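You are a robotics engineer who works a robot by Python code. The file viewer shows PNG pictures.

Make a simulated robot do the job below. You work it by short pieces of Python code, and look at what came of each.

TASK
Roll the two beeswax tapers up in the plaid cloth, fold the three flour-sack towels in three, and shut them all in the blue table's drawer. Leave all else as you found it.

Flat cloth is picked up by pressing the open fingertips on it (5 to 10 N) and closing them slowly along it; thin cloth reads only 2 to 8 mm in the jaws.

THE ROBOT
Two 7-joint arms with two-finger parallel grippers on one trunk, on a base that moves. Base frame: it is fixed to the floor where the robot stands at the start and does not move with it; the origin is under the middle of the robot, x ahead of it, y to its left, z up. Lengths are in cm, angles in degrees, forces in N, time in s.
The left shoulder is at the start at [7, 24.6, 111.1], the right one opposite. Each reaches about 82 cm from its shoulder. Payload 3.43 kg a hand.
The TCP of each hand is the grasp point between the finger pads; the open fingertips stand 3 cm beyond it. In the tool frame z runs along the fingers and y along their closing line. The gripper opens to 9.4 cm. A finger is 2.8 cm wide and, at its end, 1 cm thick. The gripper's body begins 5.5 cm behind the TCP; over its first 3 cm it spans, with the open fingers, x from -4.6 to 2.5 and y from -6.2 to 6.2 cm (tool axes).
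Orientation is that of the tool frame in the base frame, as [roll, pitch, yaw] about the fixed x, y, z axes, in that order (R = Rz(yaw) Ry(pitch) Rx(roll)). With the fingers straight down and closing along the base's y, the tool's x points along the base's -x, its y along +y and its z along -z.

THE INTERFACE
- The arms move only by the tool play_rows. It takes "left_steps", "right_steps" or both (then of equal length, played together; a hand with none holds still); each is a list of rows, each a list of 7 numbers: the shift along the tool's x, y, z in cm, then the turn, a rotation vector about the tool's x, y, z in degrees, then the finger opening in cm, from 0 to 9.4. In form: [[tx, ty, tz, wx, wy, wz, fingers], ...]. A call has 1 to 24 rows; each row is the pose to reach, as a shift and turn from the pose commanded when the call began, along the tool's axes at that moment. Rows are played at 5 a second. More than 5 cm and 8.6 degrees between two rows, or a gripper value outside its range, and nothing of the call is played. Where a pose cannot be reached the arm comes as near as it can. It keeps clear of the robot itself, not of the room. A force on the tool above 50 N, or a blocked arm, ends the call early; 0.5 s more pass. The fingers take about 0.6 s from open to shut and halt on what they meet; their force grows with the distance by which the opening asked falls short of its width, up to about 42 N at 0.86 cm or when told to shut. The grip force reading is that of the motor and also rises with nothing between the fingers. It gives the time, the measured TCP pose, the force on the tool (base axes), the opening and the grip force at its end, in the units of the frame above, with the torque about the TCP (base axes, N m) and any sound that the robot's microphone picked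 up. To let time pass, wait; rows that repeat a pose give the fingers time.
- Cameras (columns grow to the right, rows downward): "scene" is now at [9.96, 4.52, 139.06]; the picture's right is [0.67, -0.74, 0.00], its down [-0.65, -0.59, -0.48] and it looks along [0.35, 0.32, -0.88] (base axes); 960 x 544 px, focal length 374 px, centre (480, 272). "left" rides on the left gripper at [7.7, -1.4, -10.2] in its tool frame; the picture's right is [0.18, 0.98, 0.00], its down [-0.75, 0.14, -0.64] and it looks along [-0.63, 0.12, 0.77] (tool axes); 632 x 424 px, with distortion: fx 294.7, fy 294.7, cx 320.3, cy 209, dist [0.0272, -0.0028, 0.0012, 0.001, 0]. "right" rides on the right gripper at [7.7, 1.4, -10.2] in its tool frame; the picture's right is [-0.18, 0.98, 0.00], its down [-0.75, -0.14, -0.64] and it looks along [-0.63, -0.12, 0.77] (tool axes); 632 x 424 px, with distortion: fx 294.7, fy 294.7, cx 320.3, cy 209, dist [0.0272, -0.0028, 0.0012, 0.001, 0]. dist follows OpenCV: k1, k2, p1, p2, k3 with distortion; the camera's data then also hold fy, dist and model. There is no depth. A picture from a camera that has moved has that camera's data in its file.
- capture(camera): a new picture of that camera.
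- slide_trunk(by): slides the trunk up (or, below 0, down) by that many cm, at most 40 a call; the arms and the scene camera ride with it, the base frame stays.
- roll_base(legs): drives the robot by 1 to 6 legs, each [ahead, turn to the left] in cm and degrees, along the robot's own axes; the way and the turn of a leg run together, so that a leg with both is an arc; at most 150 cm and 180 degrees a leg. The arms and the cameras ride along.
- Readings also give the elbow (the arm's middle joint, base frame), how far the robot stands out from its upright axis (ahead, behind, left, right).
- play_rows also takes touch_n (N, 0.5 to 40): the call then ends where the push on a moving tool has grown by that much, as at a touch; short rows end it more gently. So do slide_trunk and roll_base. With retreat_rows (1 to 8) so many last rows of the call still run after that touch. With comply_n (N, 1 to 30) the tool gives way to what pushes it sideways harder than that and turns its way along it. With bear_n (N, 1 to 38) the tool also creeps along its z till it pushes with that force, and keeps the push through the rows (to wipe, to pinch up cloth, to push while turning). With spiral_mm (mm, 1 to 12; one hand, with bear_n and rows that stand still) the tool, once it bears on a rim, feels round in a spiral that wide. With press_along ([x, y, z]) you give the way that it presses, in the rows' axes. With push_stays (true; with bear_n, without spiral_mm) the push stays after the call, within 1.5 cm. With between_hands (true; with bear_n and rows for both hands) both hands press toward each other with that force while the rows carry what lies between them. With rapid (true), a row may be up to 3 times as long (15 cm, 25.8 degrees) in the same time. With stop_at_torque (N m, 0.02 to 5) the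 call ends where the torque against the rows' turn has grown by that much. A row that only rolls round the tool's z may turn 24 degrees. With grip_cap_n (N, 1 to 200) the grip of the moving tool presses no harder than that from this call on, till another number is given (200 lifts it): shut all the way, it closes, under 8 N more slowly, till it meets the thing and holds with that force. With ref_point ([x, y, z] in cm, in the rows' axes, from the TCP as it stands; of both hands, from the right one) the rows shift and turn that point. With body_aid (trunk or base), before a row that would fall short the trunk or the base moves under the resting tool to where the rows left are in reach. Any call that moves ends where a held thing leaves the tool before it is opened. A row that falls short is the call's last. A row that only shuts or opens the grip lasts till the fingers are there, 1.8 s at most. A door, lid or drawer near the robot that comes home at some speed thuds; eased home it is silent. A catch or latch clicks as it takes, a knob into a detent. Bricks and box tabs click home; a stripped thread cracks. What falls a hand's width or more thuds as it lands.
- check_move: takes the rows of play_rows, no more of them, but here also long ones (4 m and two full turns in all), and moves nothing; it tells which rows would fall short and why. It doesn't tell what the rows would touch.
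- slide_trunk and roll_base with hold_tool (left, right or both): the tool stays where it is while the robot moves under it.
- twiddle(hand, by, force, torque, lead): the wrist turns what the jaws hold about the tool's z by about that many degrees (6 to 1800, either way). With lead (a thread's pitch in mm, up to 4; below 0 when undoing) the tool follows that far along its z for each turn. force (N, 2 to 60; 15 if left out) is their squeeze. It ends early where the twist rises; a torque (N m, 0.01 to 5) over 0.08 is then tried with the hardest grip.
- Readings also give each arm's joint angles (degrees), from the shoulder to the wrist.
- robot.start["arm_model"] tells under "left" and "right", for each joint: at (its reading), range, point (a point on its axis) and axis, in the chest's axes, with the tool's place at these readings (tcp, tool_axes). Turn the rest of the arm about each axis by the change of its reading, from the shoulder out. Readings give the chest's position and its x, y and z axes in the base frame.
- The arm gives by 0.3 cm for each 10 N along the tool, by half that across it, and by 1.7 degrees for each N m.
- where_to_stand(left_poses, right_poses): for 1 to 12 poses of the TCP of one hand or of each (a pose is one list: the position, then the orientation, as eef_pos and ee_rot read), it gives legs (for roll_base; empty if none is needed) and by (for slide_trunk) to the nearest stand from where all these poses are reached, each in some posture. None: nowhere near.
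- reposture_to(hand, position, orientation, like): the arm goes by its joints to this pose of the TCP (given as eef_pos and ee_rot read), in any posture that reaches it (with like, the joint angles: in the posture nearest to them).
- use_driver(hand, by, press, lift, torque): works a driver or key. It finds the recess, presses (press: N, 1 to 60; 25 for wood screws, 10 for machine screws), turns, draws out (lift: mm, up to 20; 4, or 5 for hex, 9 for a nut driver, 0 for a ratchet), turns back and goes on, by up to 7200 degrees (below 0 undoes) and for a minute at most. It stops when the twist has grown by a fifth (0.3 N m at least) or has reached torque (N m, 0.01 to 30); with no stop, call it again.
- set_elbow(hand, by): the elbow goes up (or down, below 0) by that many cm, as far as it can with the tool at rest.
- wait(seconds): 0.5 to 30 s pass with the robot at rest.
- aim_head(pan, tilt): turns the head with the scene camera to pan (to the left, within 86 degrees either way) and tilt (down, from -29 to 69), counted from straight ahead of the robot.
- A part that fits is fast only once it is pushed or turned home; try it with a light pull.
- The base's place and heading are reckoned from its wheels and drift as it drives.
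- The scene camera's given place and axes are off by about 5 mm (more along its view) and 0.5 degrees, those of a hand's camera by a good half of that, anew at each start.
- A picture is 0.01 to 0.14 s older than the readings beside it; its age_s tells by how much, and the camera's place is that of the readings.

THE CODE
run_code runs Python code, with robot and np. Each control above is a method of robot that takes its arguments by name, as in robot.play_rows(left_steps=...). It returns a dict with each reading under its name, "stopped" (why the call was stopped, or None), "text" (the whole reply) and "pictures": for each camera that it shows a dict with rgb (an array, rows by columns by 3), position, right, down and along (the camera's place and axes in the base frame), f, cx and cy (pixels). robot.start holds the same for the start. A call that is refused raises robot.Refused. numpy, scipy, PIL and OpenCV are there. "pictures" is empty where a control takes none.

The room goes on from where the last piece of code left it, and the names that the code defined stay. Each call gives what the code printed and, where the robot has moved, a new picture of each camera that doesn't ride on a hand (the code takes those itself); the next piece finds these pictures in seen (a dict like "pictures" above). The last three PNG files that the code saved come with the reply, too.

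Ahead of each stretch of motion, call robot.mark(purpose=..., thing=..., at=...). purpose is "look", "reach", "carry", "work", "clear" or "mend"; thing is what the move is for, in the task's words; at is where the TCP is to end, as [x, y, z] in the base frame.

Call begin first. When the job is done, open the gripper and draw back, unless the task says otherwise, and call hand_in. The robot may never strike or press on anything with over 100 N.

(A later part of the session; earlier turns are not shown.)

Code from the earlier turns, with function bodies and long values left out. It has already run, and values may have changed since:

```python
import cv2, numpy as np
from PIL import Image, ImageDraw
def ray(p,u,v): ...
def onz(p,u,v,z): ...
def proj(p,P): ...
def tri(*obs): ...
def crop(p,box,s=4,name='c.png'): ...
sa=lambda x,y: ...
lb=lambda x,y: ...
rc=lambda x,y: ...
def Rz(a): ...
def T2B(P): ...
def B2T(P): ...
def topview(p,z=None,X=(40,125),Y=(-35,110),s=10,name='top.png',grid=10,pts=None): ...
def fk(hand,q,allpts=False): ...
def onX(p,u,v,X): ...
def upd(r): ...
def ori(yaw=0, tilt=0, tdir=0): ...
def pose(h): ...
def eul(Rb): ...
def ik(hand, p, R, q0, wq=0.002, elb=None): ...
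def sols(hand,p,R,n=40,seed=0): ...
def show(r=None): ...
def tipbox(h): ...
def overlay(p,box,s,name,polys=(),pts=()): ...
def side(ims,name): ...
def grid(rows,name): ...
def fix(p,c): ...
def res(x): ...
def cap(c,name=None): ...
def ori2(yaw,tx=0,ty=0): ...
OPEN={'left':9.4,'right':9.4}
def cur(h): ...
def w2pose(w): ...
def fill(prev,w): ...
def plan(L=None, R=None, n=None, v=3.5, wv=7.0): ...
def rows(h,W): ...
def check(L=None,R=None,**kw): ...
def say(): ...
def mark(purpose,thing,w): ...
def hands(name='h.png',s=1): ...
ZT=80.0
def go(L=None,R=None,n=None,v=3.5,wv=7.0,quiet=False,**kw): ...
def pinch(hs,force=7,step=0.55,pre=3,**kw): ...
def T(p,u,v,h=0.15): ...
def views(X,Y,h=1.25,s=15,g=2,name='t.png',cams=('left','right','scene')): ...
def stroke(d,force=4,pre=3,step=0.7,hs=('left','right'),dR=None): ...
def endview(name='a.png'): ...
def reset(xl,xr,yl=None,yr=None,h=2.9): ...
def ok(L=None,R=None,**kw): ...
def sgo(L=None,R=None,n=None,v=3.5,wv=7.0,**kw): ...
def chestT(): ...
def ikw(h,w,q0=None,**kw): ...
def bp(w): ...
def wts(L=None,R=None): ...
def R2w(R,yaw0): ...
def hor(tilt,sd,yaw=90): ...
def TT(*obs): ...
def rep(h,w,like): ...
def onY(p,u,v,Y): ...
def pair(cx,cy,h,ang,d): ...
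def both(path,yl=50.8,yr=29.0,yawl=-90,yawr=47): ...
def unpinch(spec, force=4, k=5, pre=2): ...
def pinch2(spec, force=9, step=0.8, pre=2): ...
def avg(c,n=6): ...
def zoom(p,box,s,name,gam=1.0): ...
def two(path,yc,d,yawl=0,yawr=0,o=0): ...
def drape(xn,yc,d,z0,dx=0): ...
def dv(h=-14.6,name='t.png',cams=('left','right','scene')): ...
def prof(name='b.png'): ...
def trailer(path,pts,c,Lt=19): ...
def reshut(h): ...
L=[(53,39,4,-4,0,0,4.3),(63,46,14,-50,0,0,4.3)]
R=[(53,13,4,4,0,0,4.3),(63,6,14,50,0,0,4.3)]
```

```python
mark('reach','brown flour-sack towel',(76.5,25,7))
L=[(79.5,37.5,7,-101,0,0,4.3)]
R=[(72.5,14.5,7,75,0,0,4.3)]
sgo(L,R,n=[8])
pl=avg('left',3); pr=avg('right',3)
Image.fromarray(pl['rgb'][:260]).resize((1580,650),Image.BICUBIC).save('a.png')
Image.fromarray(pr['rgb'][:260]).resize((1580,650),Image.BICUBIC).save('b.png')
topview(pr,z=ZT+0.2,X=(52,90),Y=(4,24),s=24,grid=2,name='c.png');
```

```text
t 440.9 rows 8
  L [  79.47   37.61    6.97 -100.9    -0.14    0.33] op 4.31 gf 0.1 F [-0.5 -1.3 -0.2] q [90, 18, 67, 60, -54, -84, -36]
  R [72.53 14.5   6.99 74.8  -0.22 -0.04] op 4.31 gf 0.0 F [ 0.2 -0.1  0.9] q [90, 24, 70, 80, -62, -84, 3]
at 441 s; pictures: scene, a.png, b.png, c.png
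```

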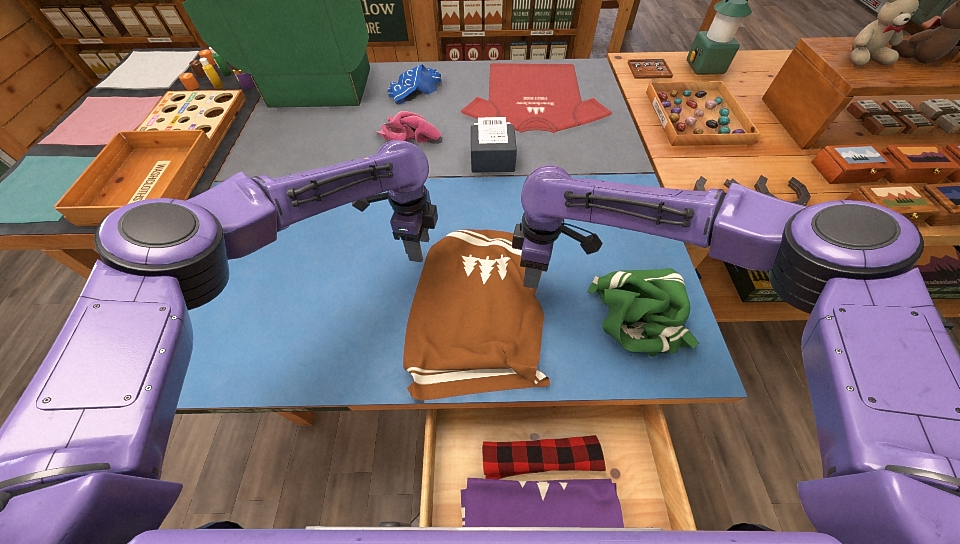

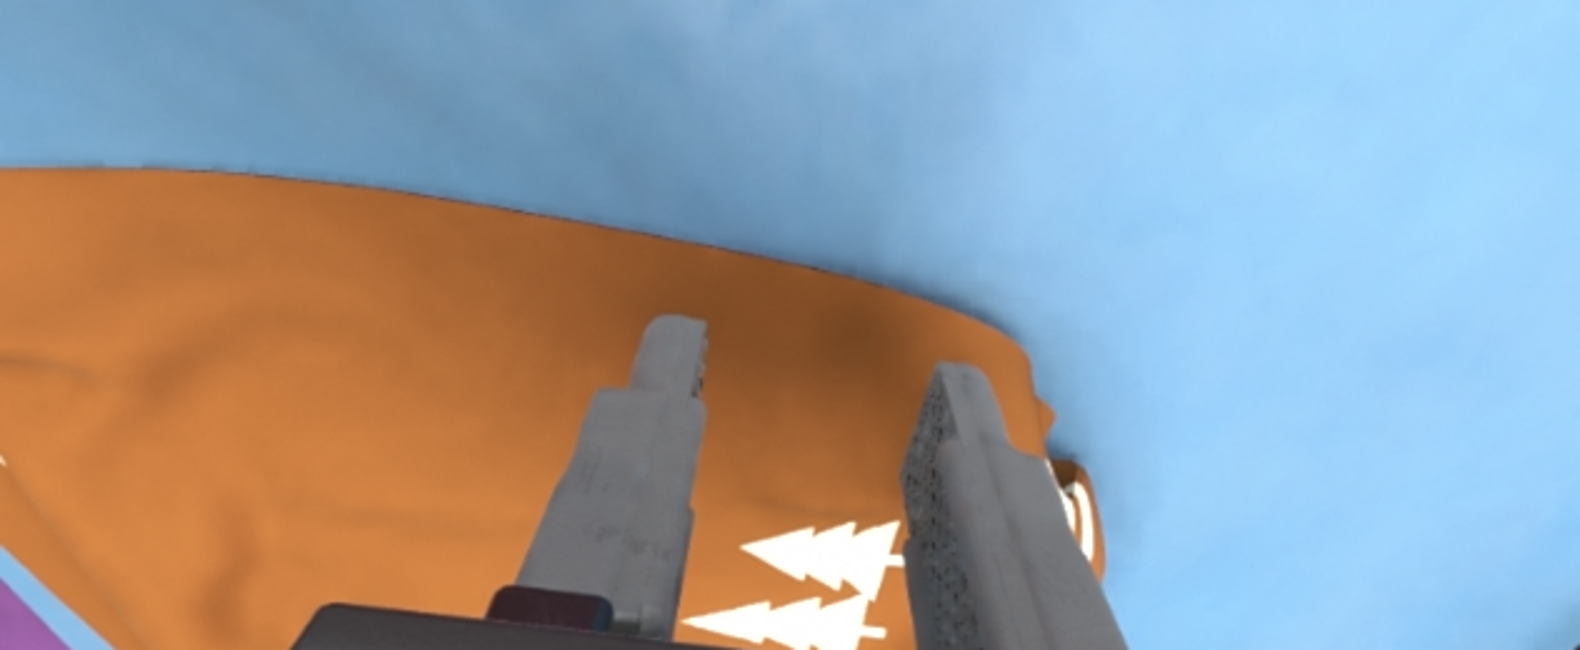

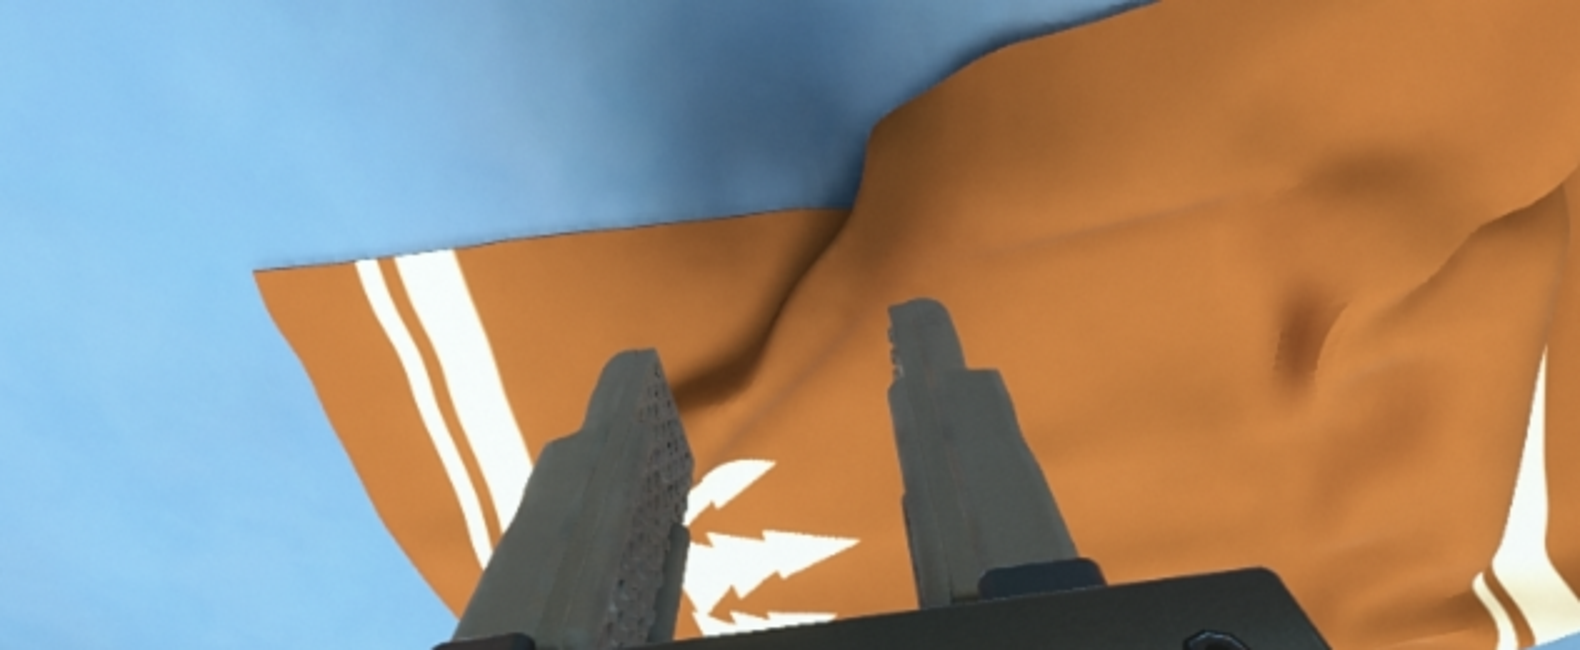

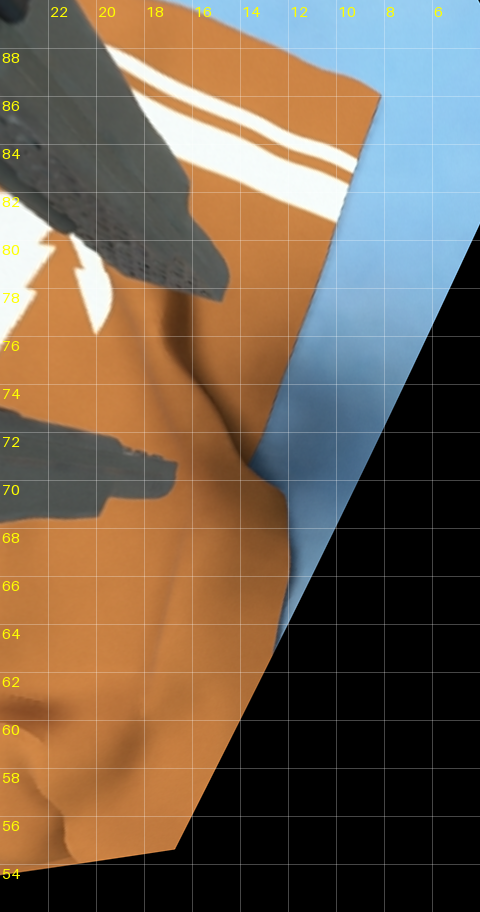

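```python
def spread(h,d,o1,force=5,k=5,pre=2):
    R=pose(h)[1]; o0=OPEN[h]
    rws=[[0,0,0,0,0,0,o0]]*pre+[[*[float(x) for x in R.T@np.array([d[0],d[1],0.])*f],0,0,0,float(o0+(o1-o0)*f)] for f in list(np.linspace(0,1,k+1)[1:])+[1]]
    OPEN[h]=float(o1); r=upd(robot.play_rows(**{h+'_steps':rws},bear_n=force)); print('spread',r['stopped'],r['text'].split('time:')[0].strip()); say(); return r
mark('work','brown flour-sack towel',(71.5,14,0.3))
sgo(None,[(70.3,14.5,2.5,75,0,0,5.2),(70.2,14.5,0.45,75,0,0,5.2)],n=[3,2])
spread('right',(1.3,-0.6),9.4,force=6)
sgo(None,[(71.8,13.8,2.5,76,0,0,9.4),(75,13.2,6,80,0,0,4.3)],n=[2,4])
pr=avg('right',3)
Image.fromarray(pr['rgb'][:260]).resize((1580,650),Image.BICUBIC).save('b.png')
views((50,96),(2,46),h=0.15,s=13,g=2)
```

```text
t 442.4 rows 5
  L [  79.54   37.64    6.9  -100.8     0.06    0.29] op 4.31 gf 0.0 F [-0.1 -0.7  0.1] q [90, 18, 67, 60, -54, -83, -36]
  R [70.28 14.48  0.41 74.7   0.29 -0.08] op 5.12 gf 0.0 F [ 0.2 -0.1  0.3] q [84, 24, 67, 81, -71, -76, 4]
spread None 
  L [  79.48   37.64    6.94 -100.8     0.06    0.29] op 4.31 gf 0.0 F [-0.7 -0.6 -0.2] q [90, 18, 67, 60, -54, -83, -36]
  R [71.5  13.91  0.15 74.7   0.15  0.17] op 9.39 gf 0.0 F [-1.3  0.6  4.6] q [83, 24, 68, 77, -70, -76, 1]
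 t 445.9 rows 6
  L [  79.54   37.64    6.9  -100.8     0.06    0.29] op 4.31 gf 0.0 F [ 0.2 -0.6 -0.1] q [90, 18, 67, 60, -54, -83, -36]
  R [75.03 13.24  5.78 80.3   0.1  -0.02] op 4.31 gf 0.0 F [ 0.3 -0.3  0.4] q [88, 23, 71, 73, -62, -83, -8]
at 446 s; pictures: scene, b.png, t.png
```

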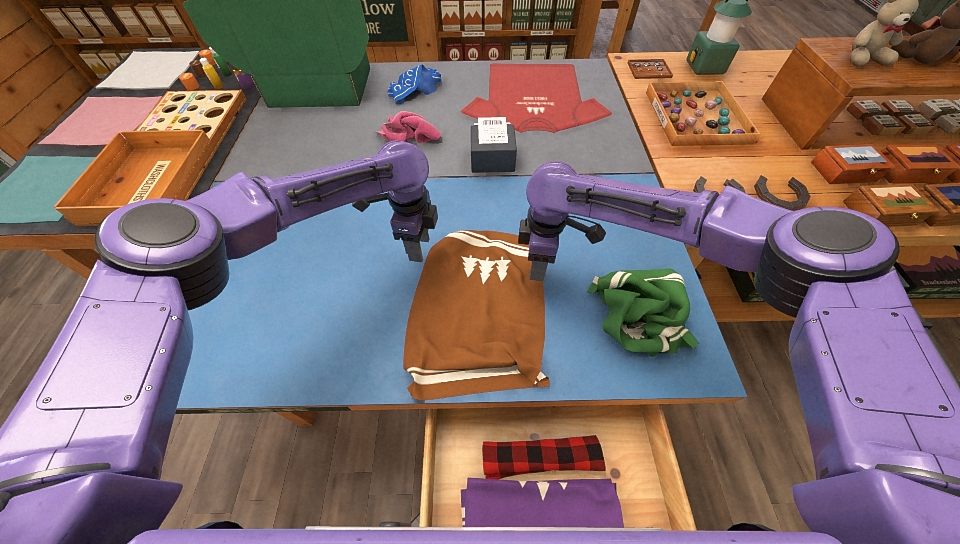

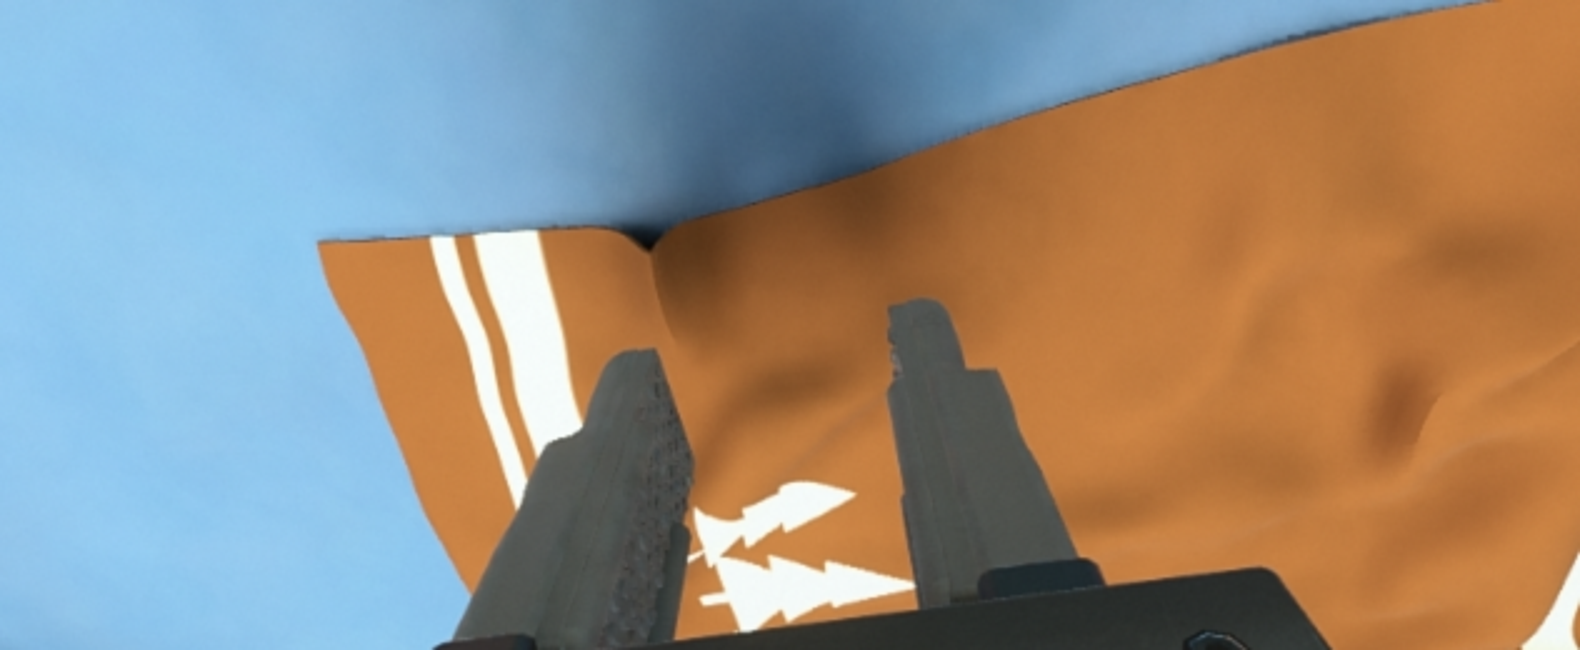

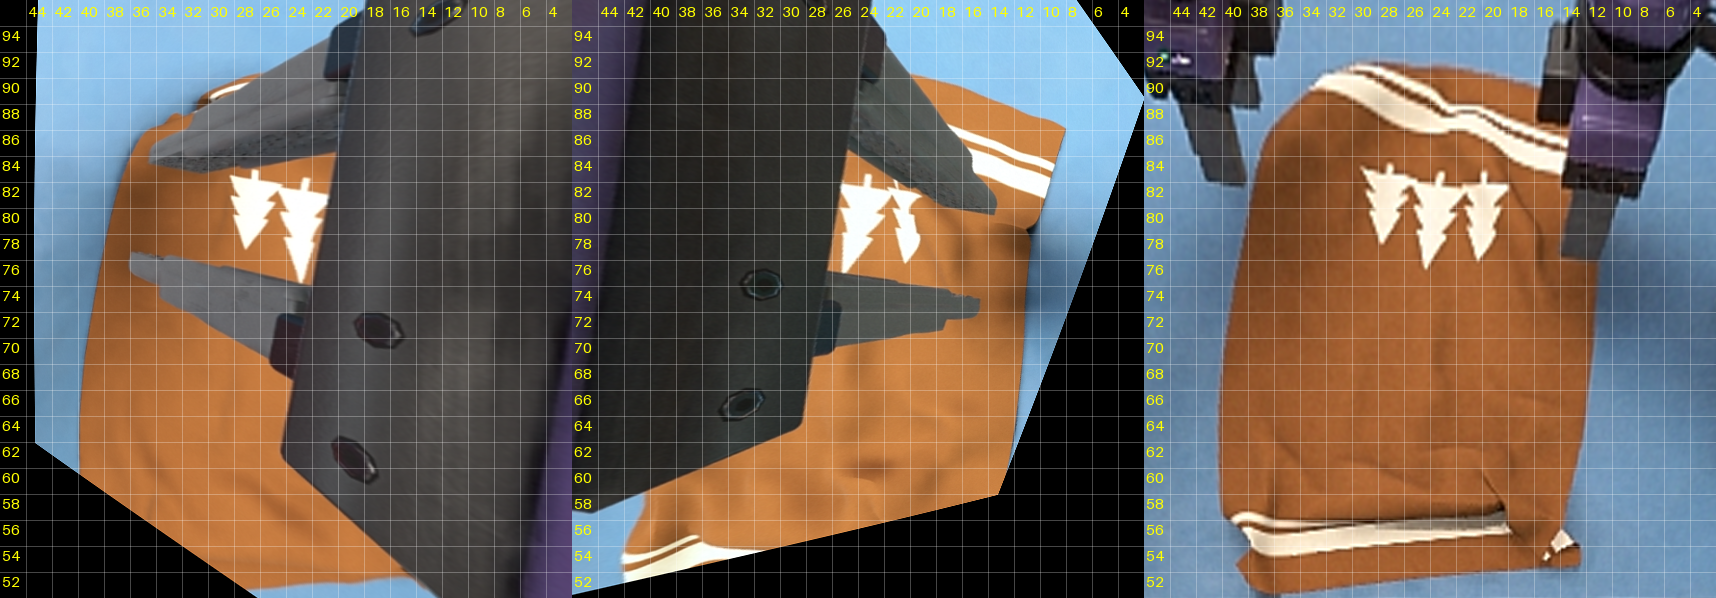

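```python
def pinch3(spec,force=9,step=0.7,pre=2,last=1.3):
    # as pinch2, but the last step goes from `last` straight to shut
    o0=max(OPEN[h] for h in spec); k=int(np.ceil((o0-last)/step)); a={}
    for h,(dx,dy) in spec.items():
        R=pose(h)[1]; o=OPEN[h]; os_=list(np.linspace(o,last,k+1)[1:])+[0,0,0]
        a[h+'_steps']=[[0,0,0,0,0,0,o]]*pre+[[*[float(x) for x in R.T@np.array([dx,dy,0.])*(1-q/o)],0,0,0,float(q)] for q in os_]
        OPEN[h]=0.0
    r=upd(robot.play_rows(**a,bear_n=force,grip_cap_n=200))
    print('pinch3',r['stopped'],r['text'].split('time:')[0].strip(),'t',r['time']); say(); return r
L=[(79.9,36.4,2.4,-100,0,0,4.3),(79.9,36.4,0.4,-100,0,0,4.3)]
R=[(75.5,13.0,2.4,84,0,0,4.0),(75.5,13.0,0.4,84,0,0,4.0)]
mark('reach','brown flour-sack towel',(77.7,24.7,0.4))
sgo(L,R,n=[3,2])
pinch3({'left':(0,0),'right':(0,0)})
hands()
```

```text
t 447.4 rows 5
  L [  79.87   36.39    0.42 -100.2    -0.04   -0.2 ] op 4.31 gf 0.1 F [ 0.1 -0.9  1.1] q [82, 12, 65, 49, -56, -77, -42]
  R [75.51 12.91  0.45 83.6  -0.01 -0.1 ] op 4.0 gf 0.1 F [ 0.1 -0.1  0.7] q [82, 20, 71, 65, -66, -79, -16]
pinch3 None  t 450.1
  L [  79.79   36.33    0.2  -100.     -0.05   -0.3 ] op 0.25 gf 42.1 F [-0.6 -0.3  8.9] q [82, 11, 65, 48, -55, -77, -42]
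  R [75.42 12.98  0.14 84.1   0.38 -0.24] op 0.22 gf 41.9 F [-0.5  0.9  9. ] q [81, 19, 70, 65, -66, -78, -16]
at 450 s; pictures: scene, h.png
```

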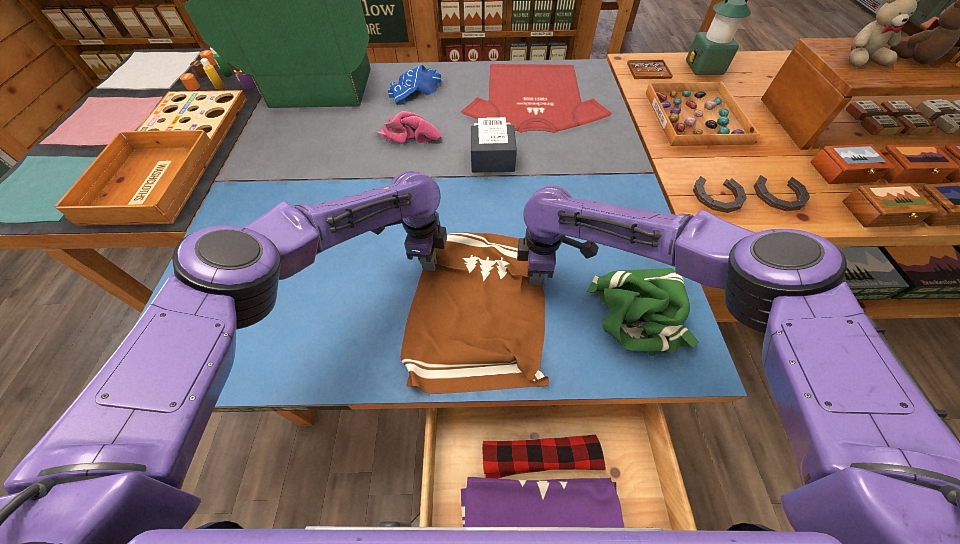

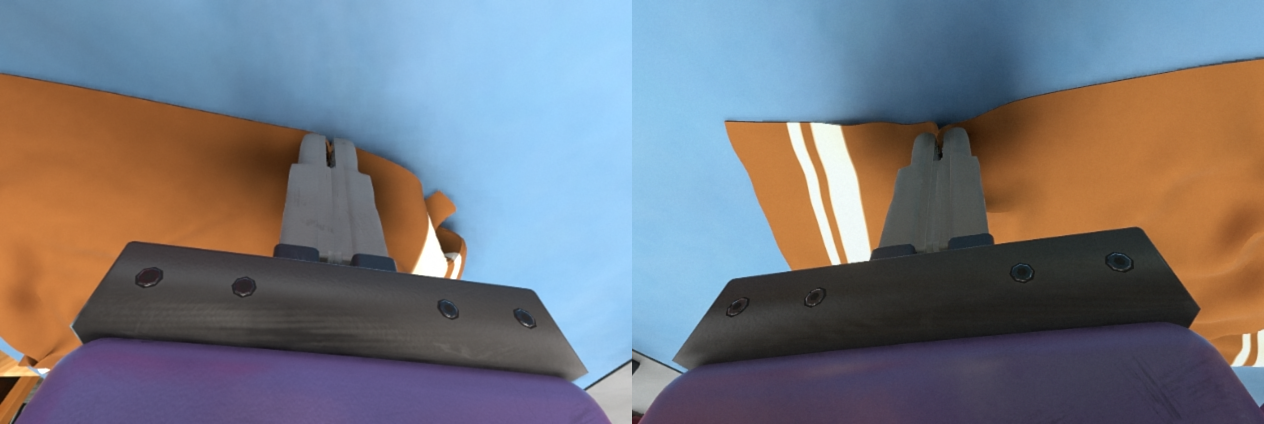

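```python
L=[(76.5,36.3,9,-98,0,0,0),(68.5,35.7,22,-93,0,0,0),(62,35.2,32,-90,0,0,0)]
R=[(73.2,12.7,9,85,0,0,0),(67.3,11.7,22,88,0,0,0),(62,11.0,32,90,0,0,0)]
mark('carry','brown flour-sack towel',(62,23,32))
sgo(L,R,n=[5,5,4])
pl,pr=prof(); zoom(avg('scene',3),(340,160,640,400),4,'z.png',0.7)
```

```text
t 453.5 rows 14
  L [ 62.07  35.15  31.5  -90.2   -0.1    0.1 ] op 0.22 gf 42.4 F [-0.3 -0.4 -0.3] q [131, 35, 66, 108, -28, -99, 4]
  R [62.23 11.   31.64 89.7  -0.1  -0.2 ] op 0.22 gf 42.0 F [0.6 0.2 0. ] q [122, 42, 75, 108, -31, -109, 7]
at 454 s; pictures: scene, b.png, z.png
```

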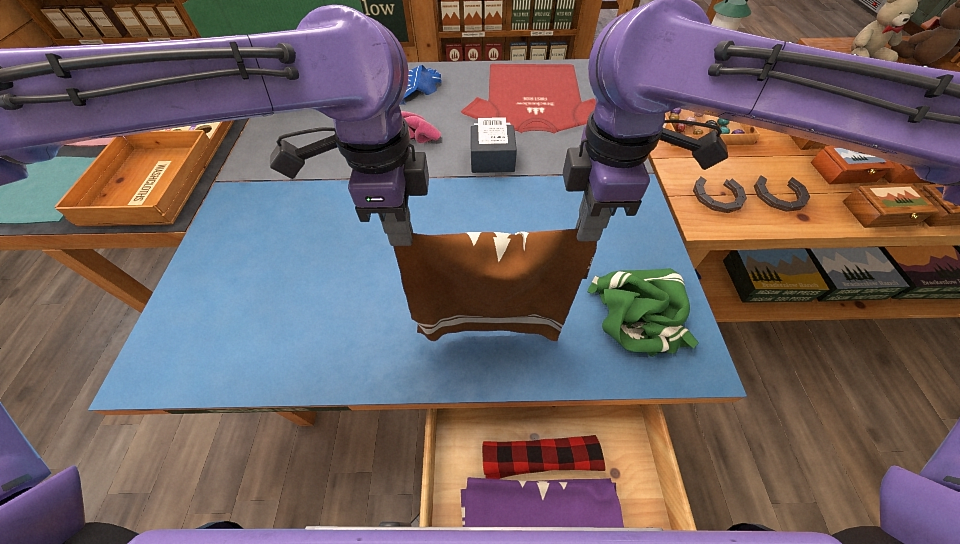

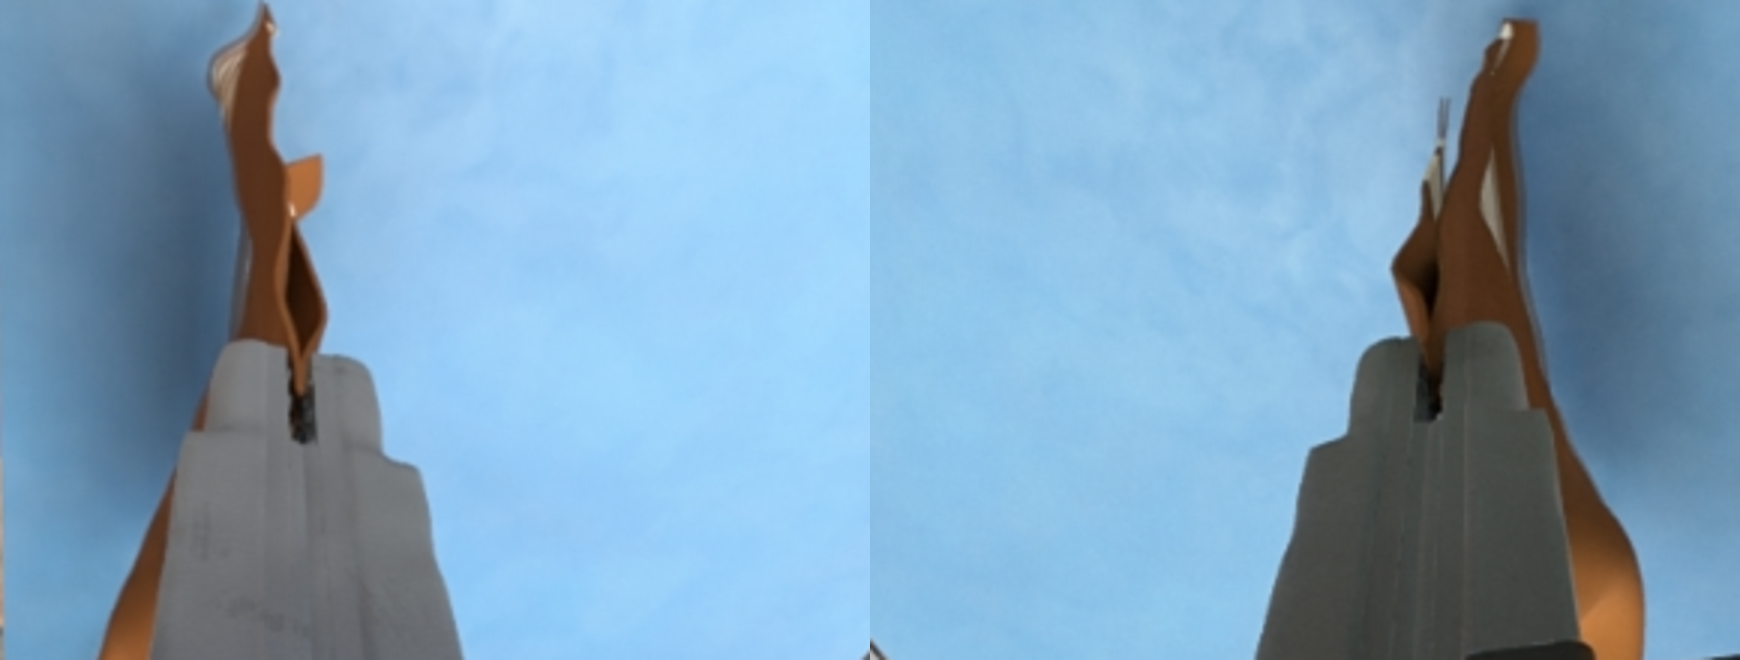

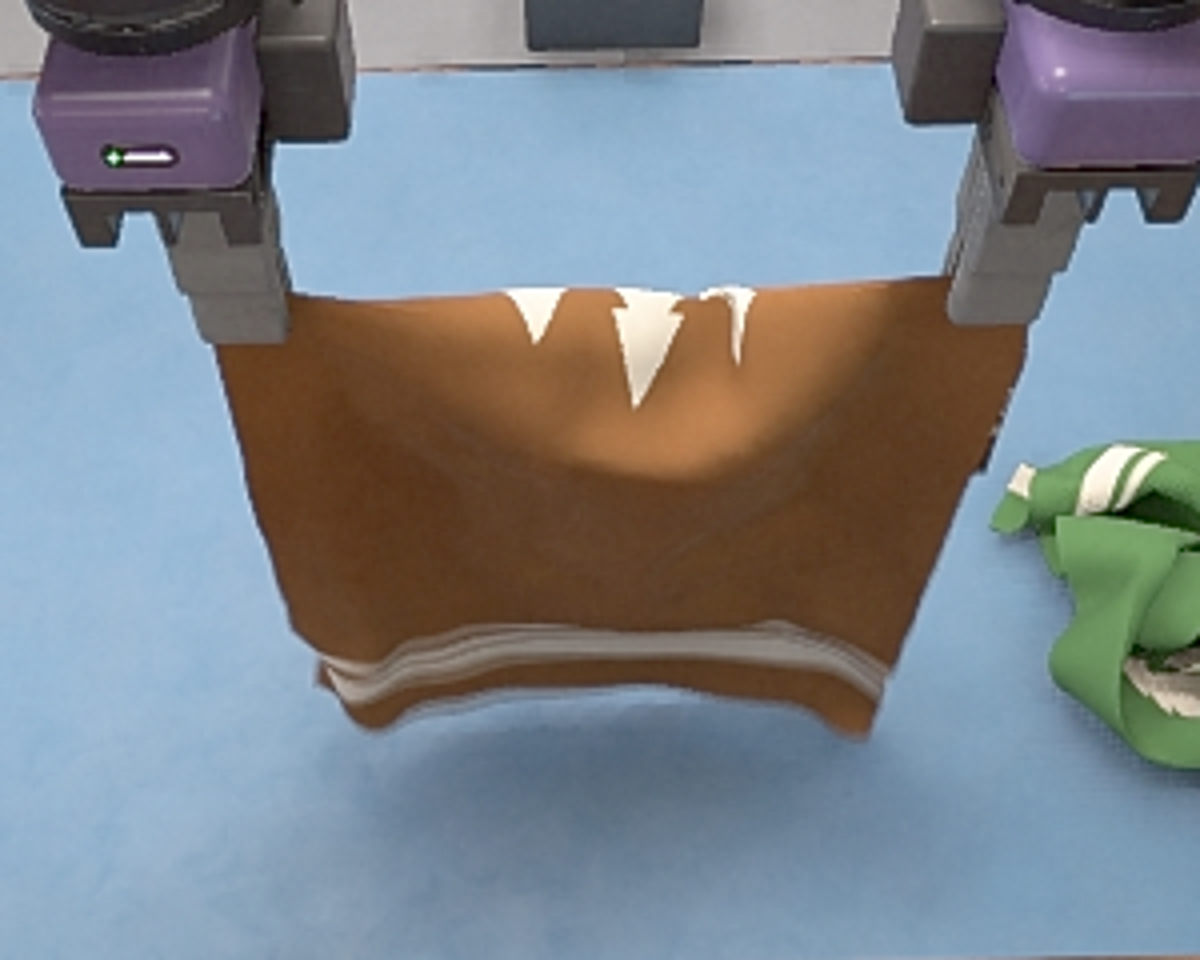

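```python
L,R=two([(63,30.5,0)],22.5,25.1,-90,90)
sgo(L,R,n=[3])
mark('carry','brown flour-sack towel',(43,14.3,17))
r=upd(robot.roll_base(legs=[[-22,0]])); print(r['stopped'],[l for l in r['text'].split('\n') if 'heading' in l]); say()
pl,pr=prof()
ps=avg('scene',3); topview(ps,z=ZT-14.3,X=(15,56),Y=(-16,42),s=14,grid=5,name='a.png'); zoom(ps,(360,180,680,420),4,'z.png',0.7)
```

```text
t 456.8 rows 3
  L [ 63.05  35.02  30.47 -89.8   -0.2   -0.  ] op 0.22 gf 41.4 F [-0.4 -0.5  0. ] q [129, 34, 65, 106, -30, -98, 3]
  R [63.04  9.89 30.47 90.2  -0.2   0.3 ] op 0.22 gf 42.7 F [ 0.3  0.6 -0.1] q [120, 44, 74, 108, -33, -108, 4]
None ['robot x, y, heading: [-12.82, 22.73, 19.8]']
  L [ 41.24  35.37  30.35 -89.5   -0.3   -0.  ] op 0.22 gf 41.7 F [-0.3 -0.4 -0.4] q [129, 34, 65, 106, -30, -98, 3]
  R [41.33 10.25 30.36 90.4  -0.4   0.3 ] op 0.22 gf 41.6 F [0.5 0.5 0.4] q [120, 44, 74, 108, -33, -108, 4]
at 459 s; pictures: scene, b.png, a.png, z.png
```

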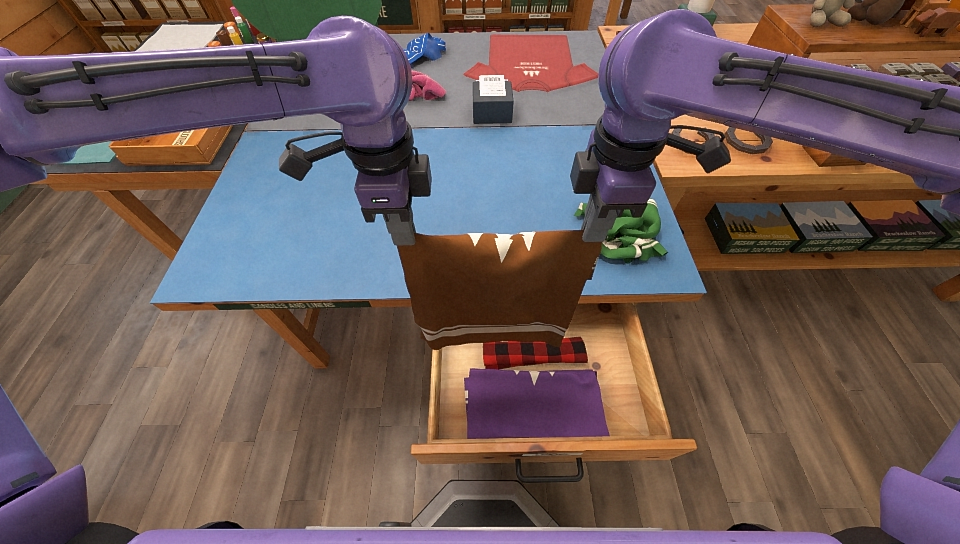

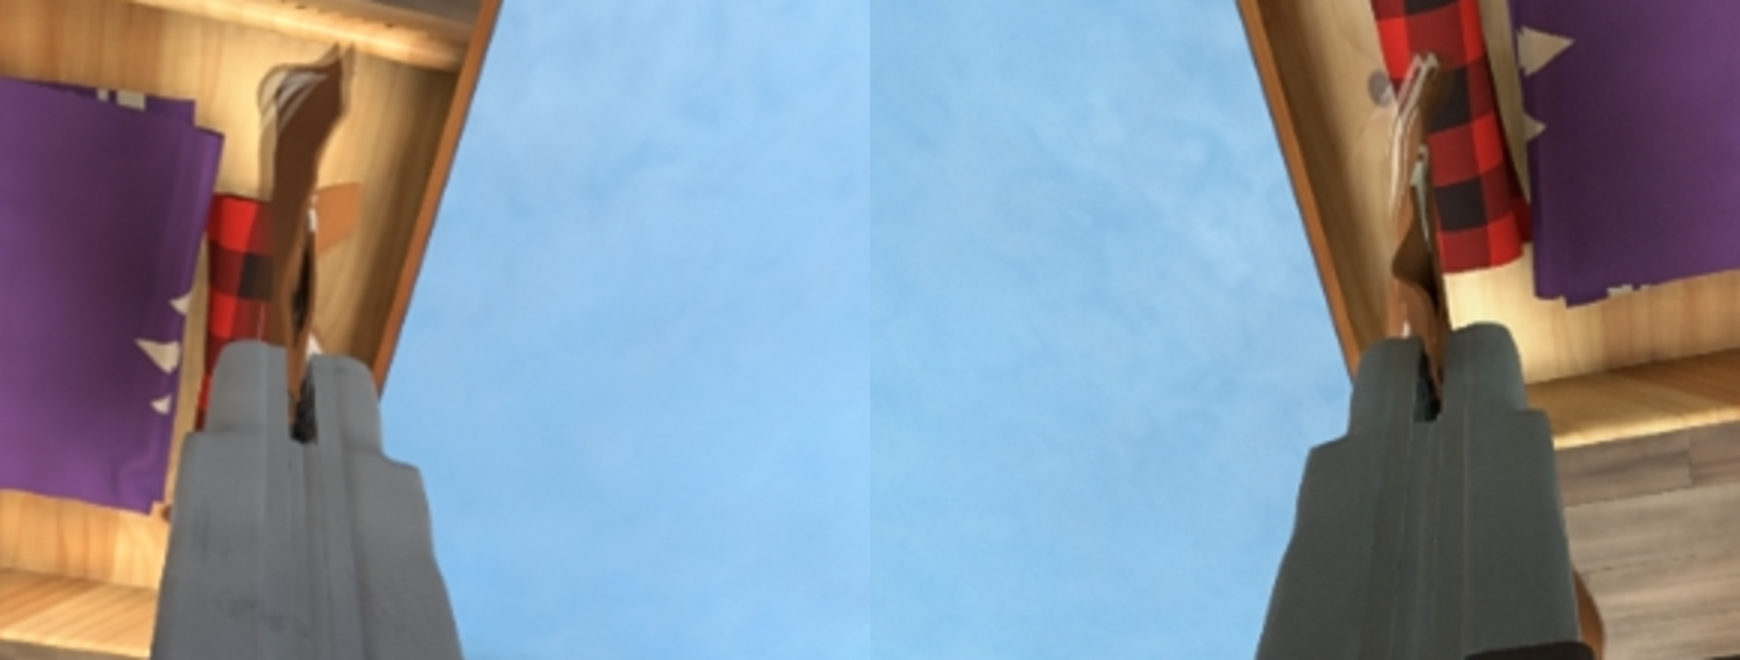

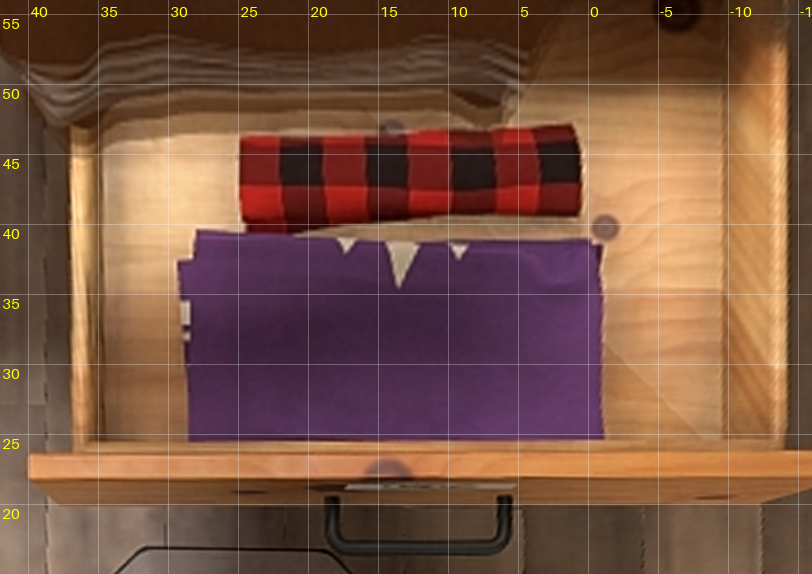

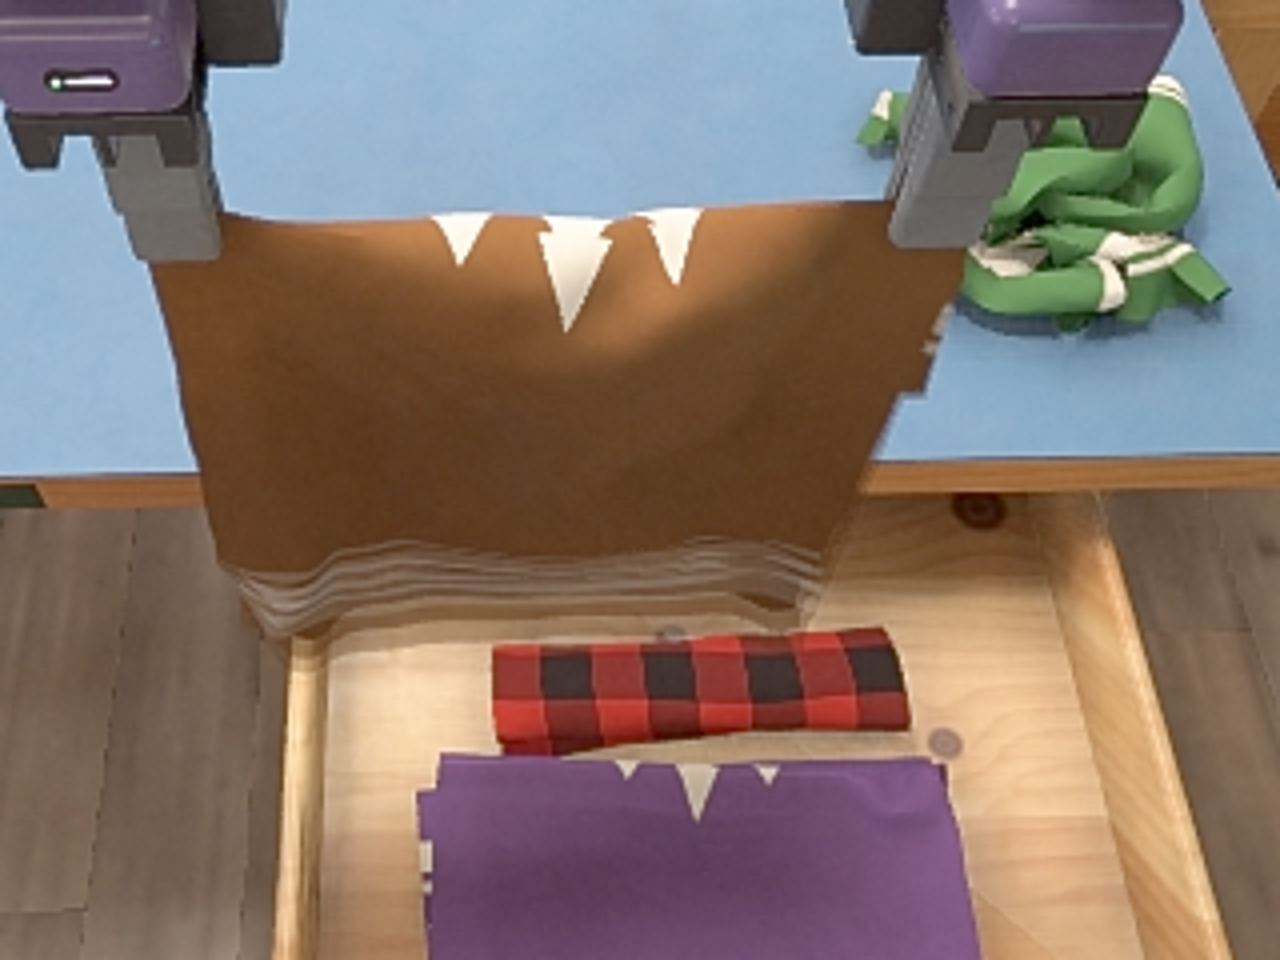

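```python
Z0=-14.3
L,R=two([(43,17.5,0),(40,13.6,0),(35,10.8,0),(29.5,7.6,0),(26.2,6.4,0)],14.0,25.5,-90,90)
mark('work','brown flour-sack towel',(26.2,14,6.4))
sgo(L,R,n=[8,3,4,4,3])
dv(h=-14.1); pl,pr=prof()
```

```text
t 464.3 rows 22
  L [ 26.    26.78   6.5  -90.1    0.1   -0.  ] op 0.22 gf 42.2 F [ 0.3 -0.2 -0.3] q [109, 11, 53, 123, -74, -62, 34]
  R [25.98  1.28  6.46 89.9   0.1  -0.  ] op 0.22 gf 41.8 F [-0.1  0.3  0.4] q [94, 76, 57, 141, -88, -85, 2]
at 465 s; pictures: scene, t.png, b.png
```

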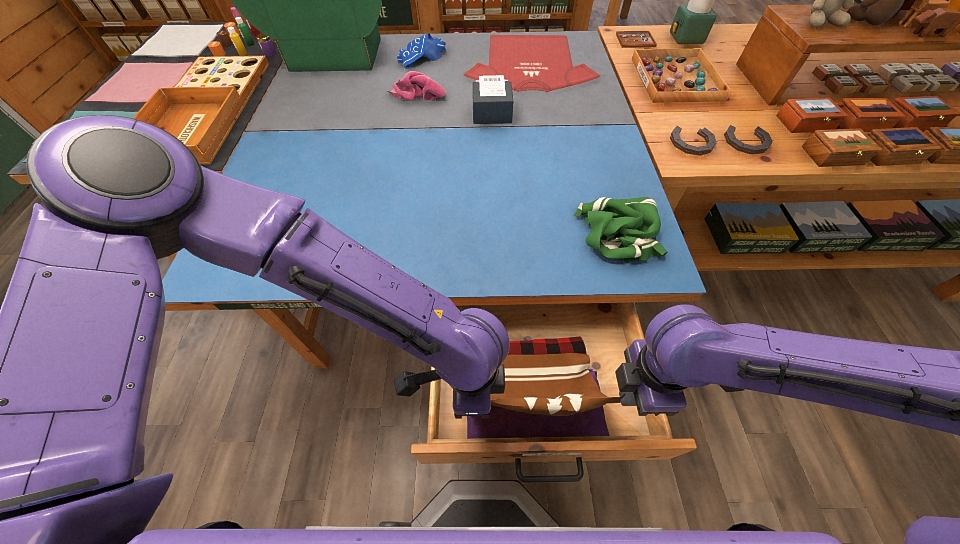

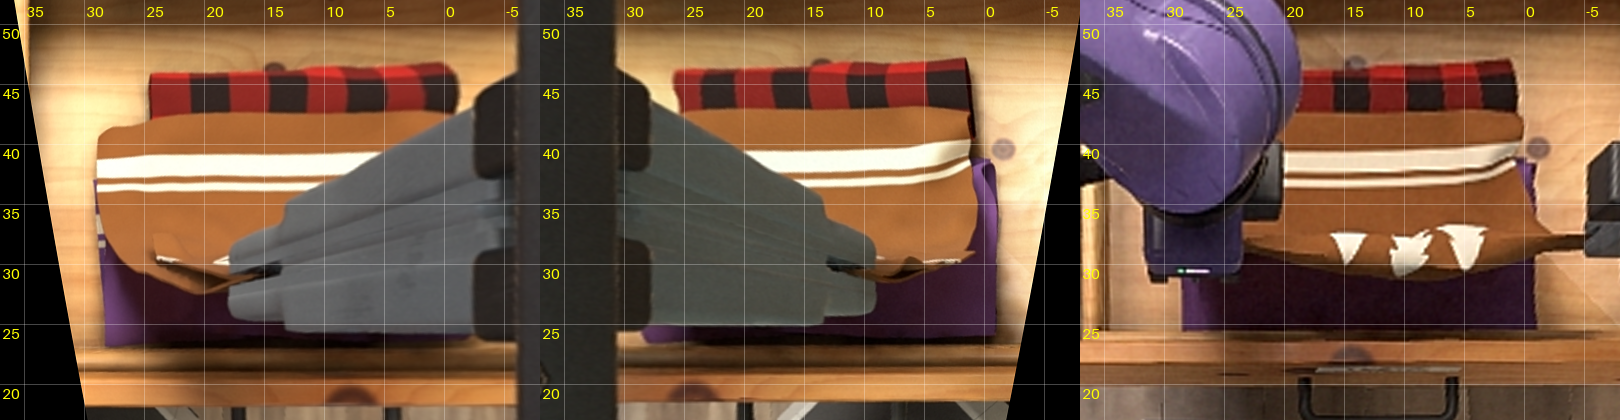

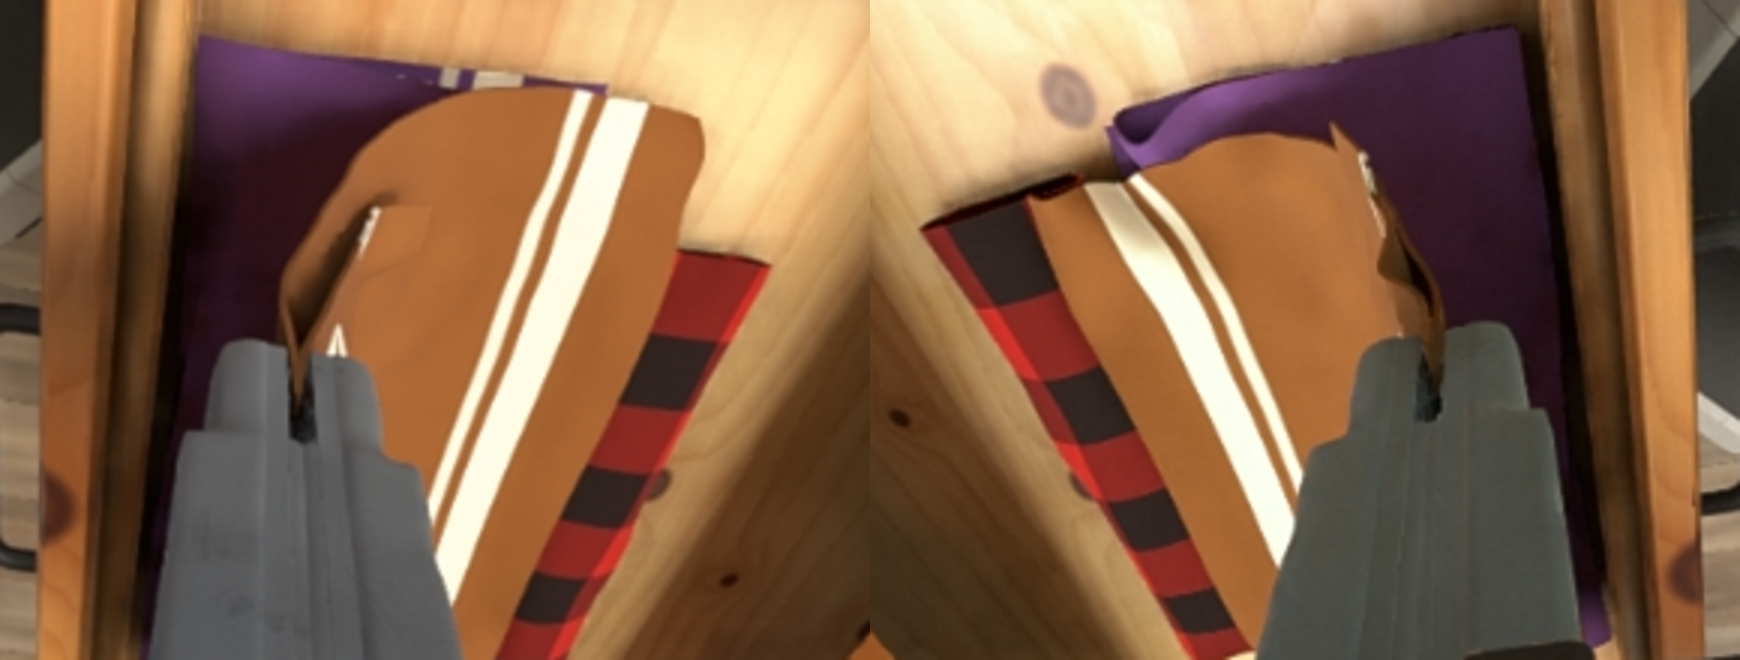

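```python
L,R=two([(22.5,6.7,0)],14.0,25.5,-90,90)
sgo(L,R,n=[5])
dv(h=-14.1); pl,pr=prof()
```

```text
CHECK: right hand would fall short: row 3, 4, 5 (row 3: joint 4 at its end (1 is at the shoulder); short by 0.6 cm and 0.0 degrees; the last pose is in reach with the trunk moved by 5.0 cm; with body_aid the robot looks for a place from which the rows are in reach)
Traceback (most recent call last):
  File "code136", line 2, in <module>
    sgo(L,R,n=[5])
    ~~~^^^^^^^^^^^
  File "code37", line 10, in sgo
    if not ok(L,R,n=n,v=v,wv=wv): raise RuntimeError('not in reach')
                                  ^^^^^^^^^^^^^^^^^^^^^^^^^^^^^^^^^^
RuntimeError: not in reach
at 466 s; pictures: scene
```

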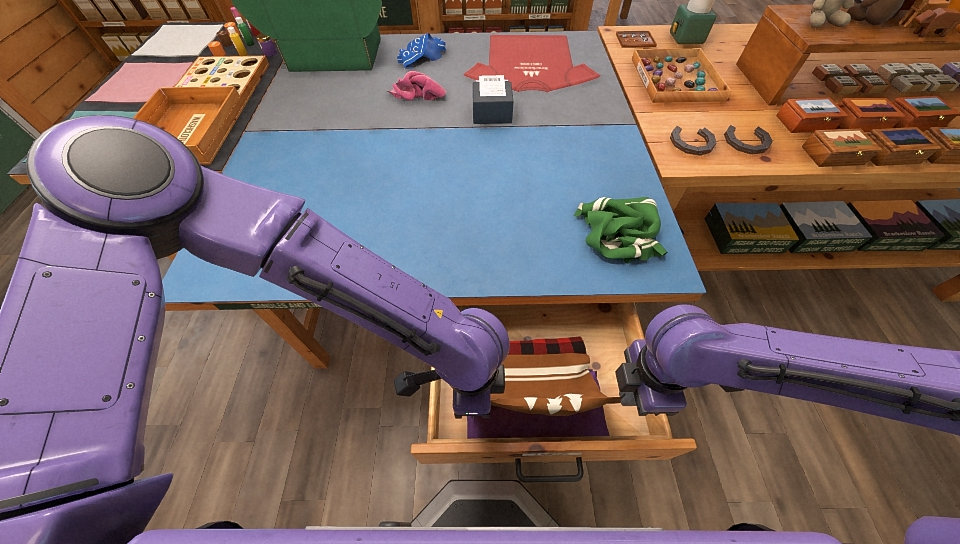

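```python
L,R=two([(22.5,6.7,-10)],14.0,25.5,-90,90)
sgo(L,R,n=[5])
dv(h=-14.1); pl,pr=prof()
```

```text
t 467.8 rows 5
  L [ 22.5   26.72   6.71 -90.03  -9.9   -0.3 ] op 0.22 gf 42.0 F [ 0.2 -0.3 -0.4] q [107, 13, 55, 123, -64, -62, 26]
  R [22.55  1.2   6.73 90.01 -9.8   0.1 ] op 0.22 gf 41.9 F [ 0.3 -0.2  0.3] q [96, 75, 56, 140, -76, -89, 1]
at 468 s; pictures: scene, t.png, b.png
```

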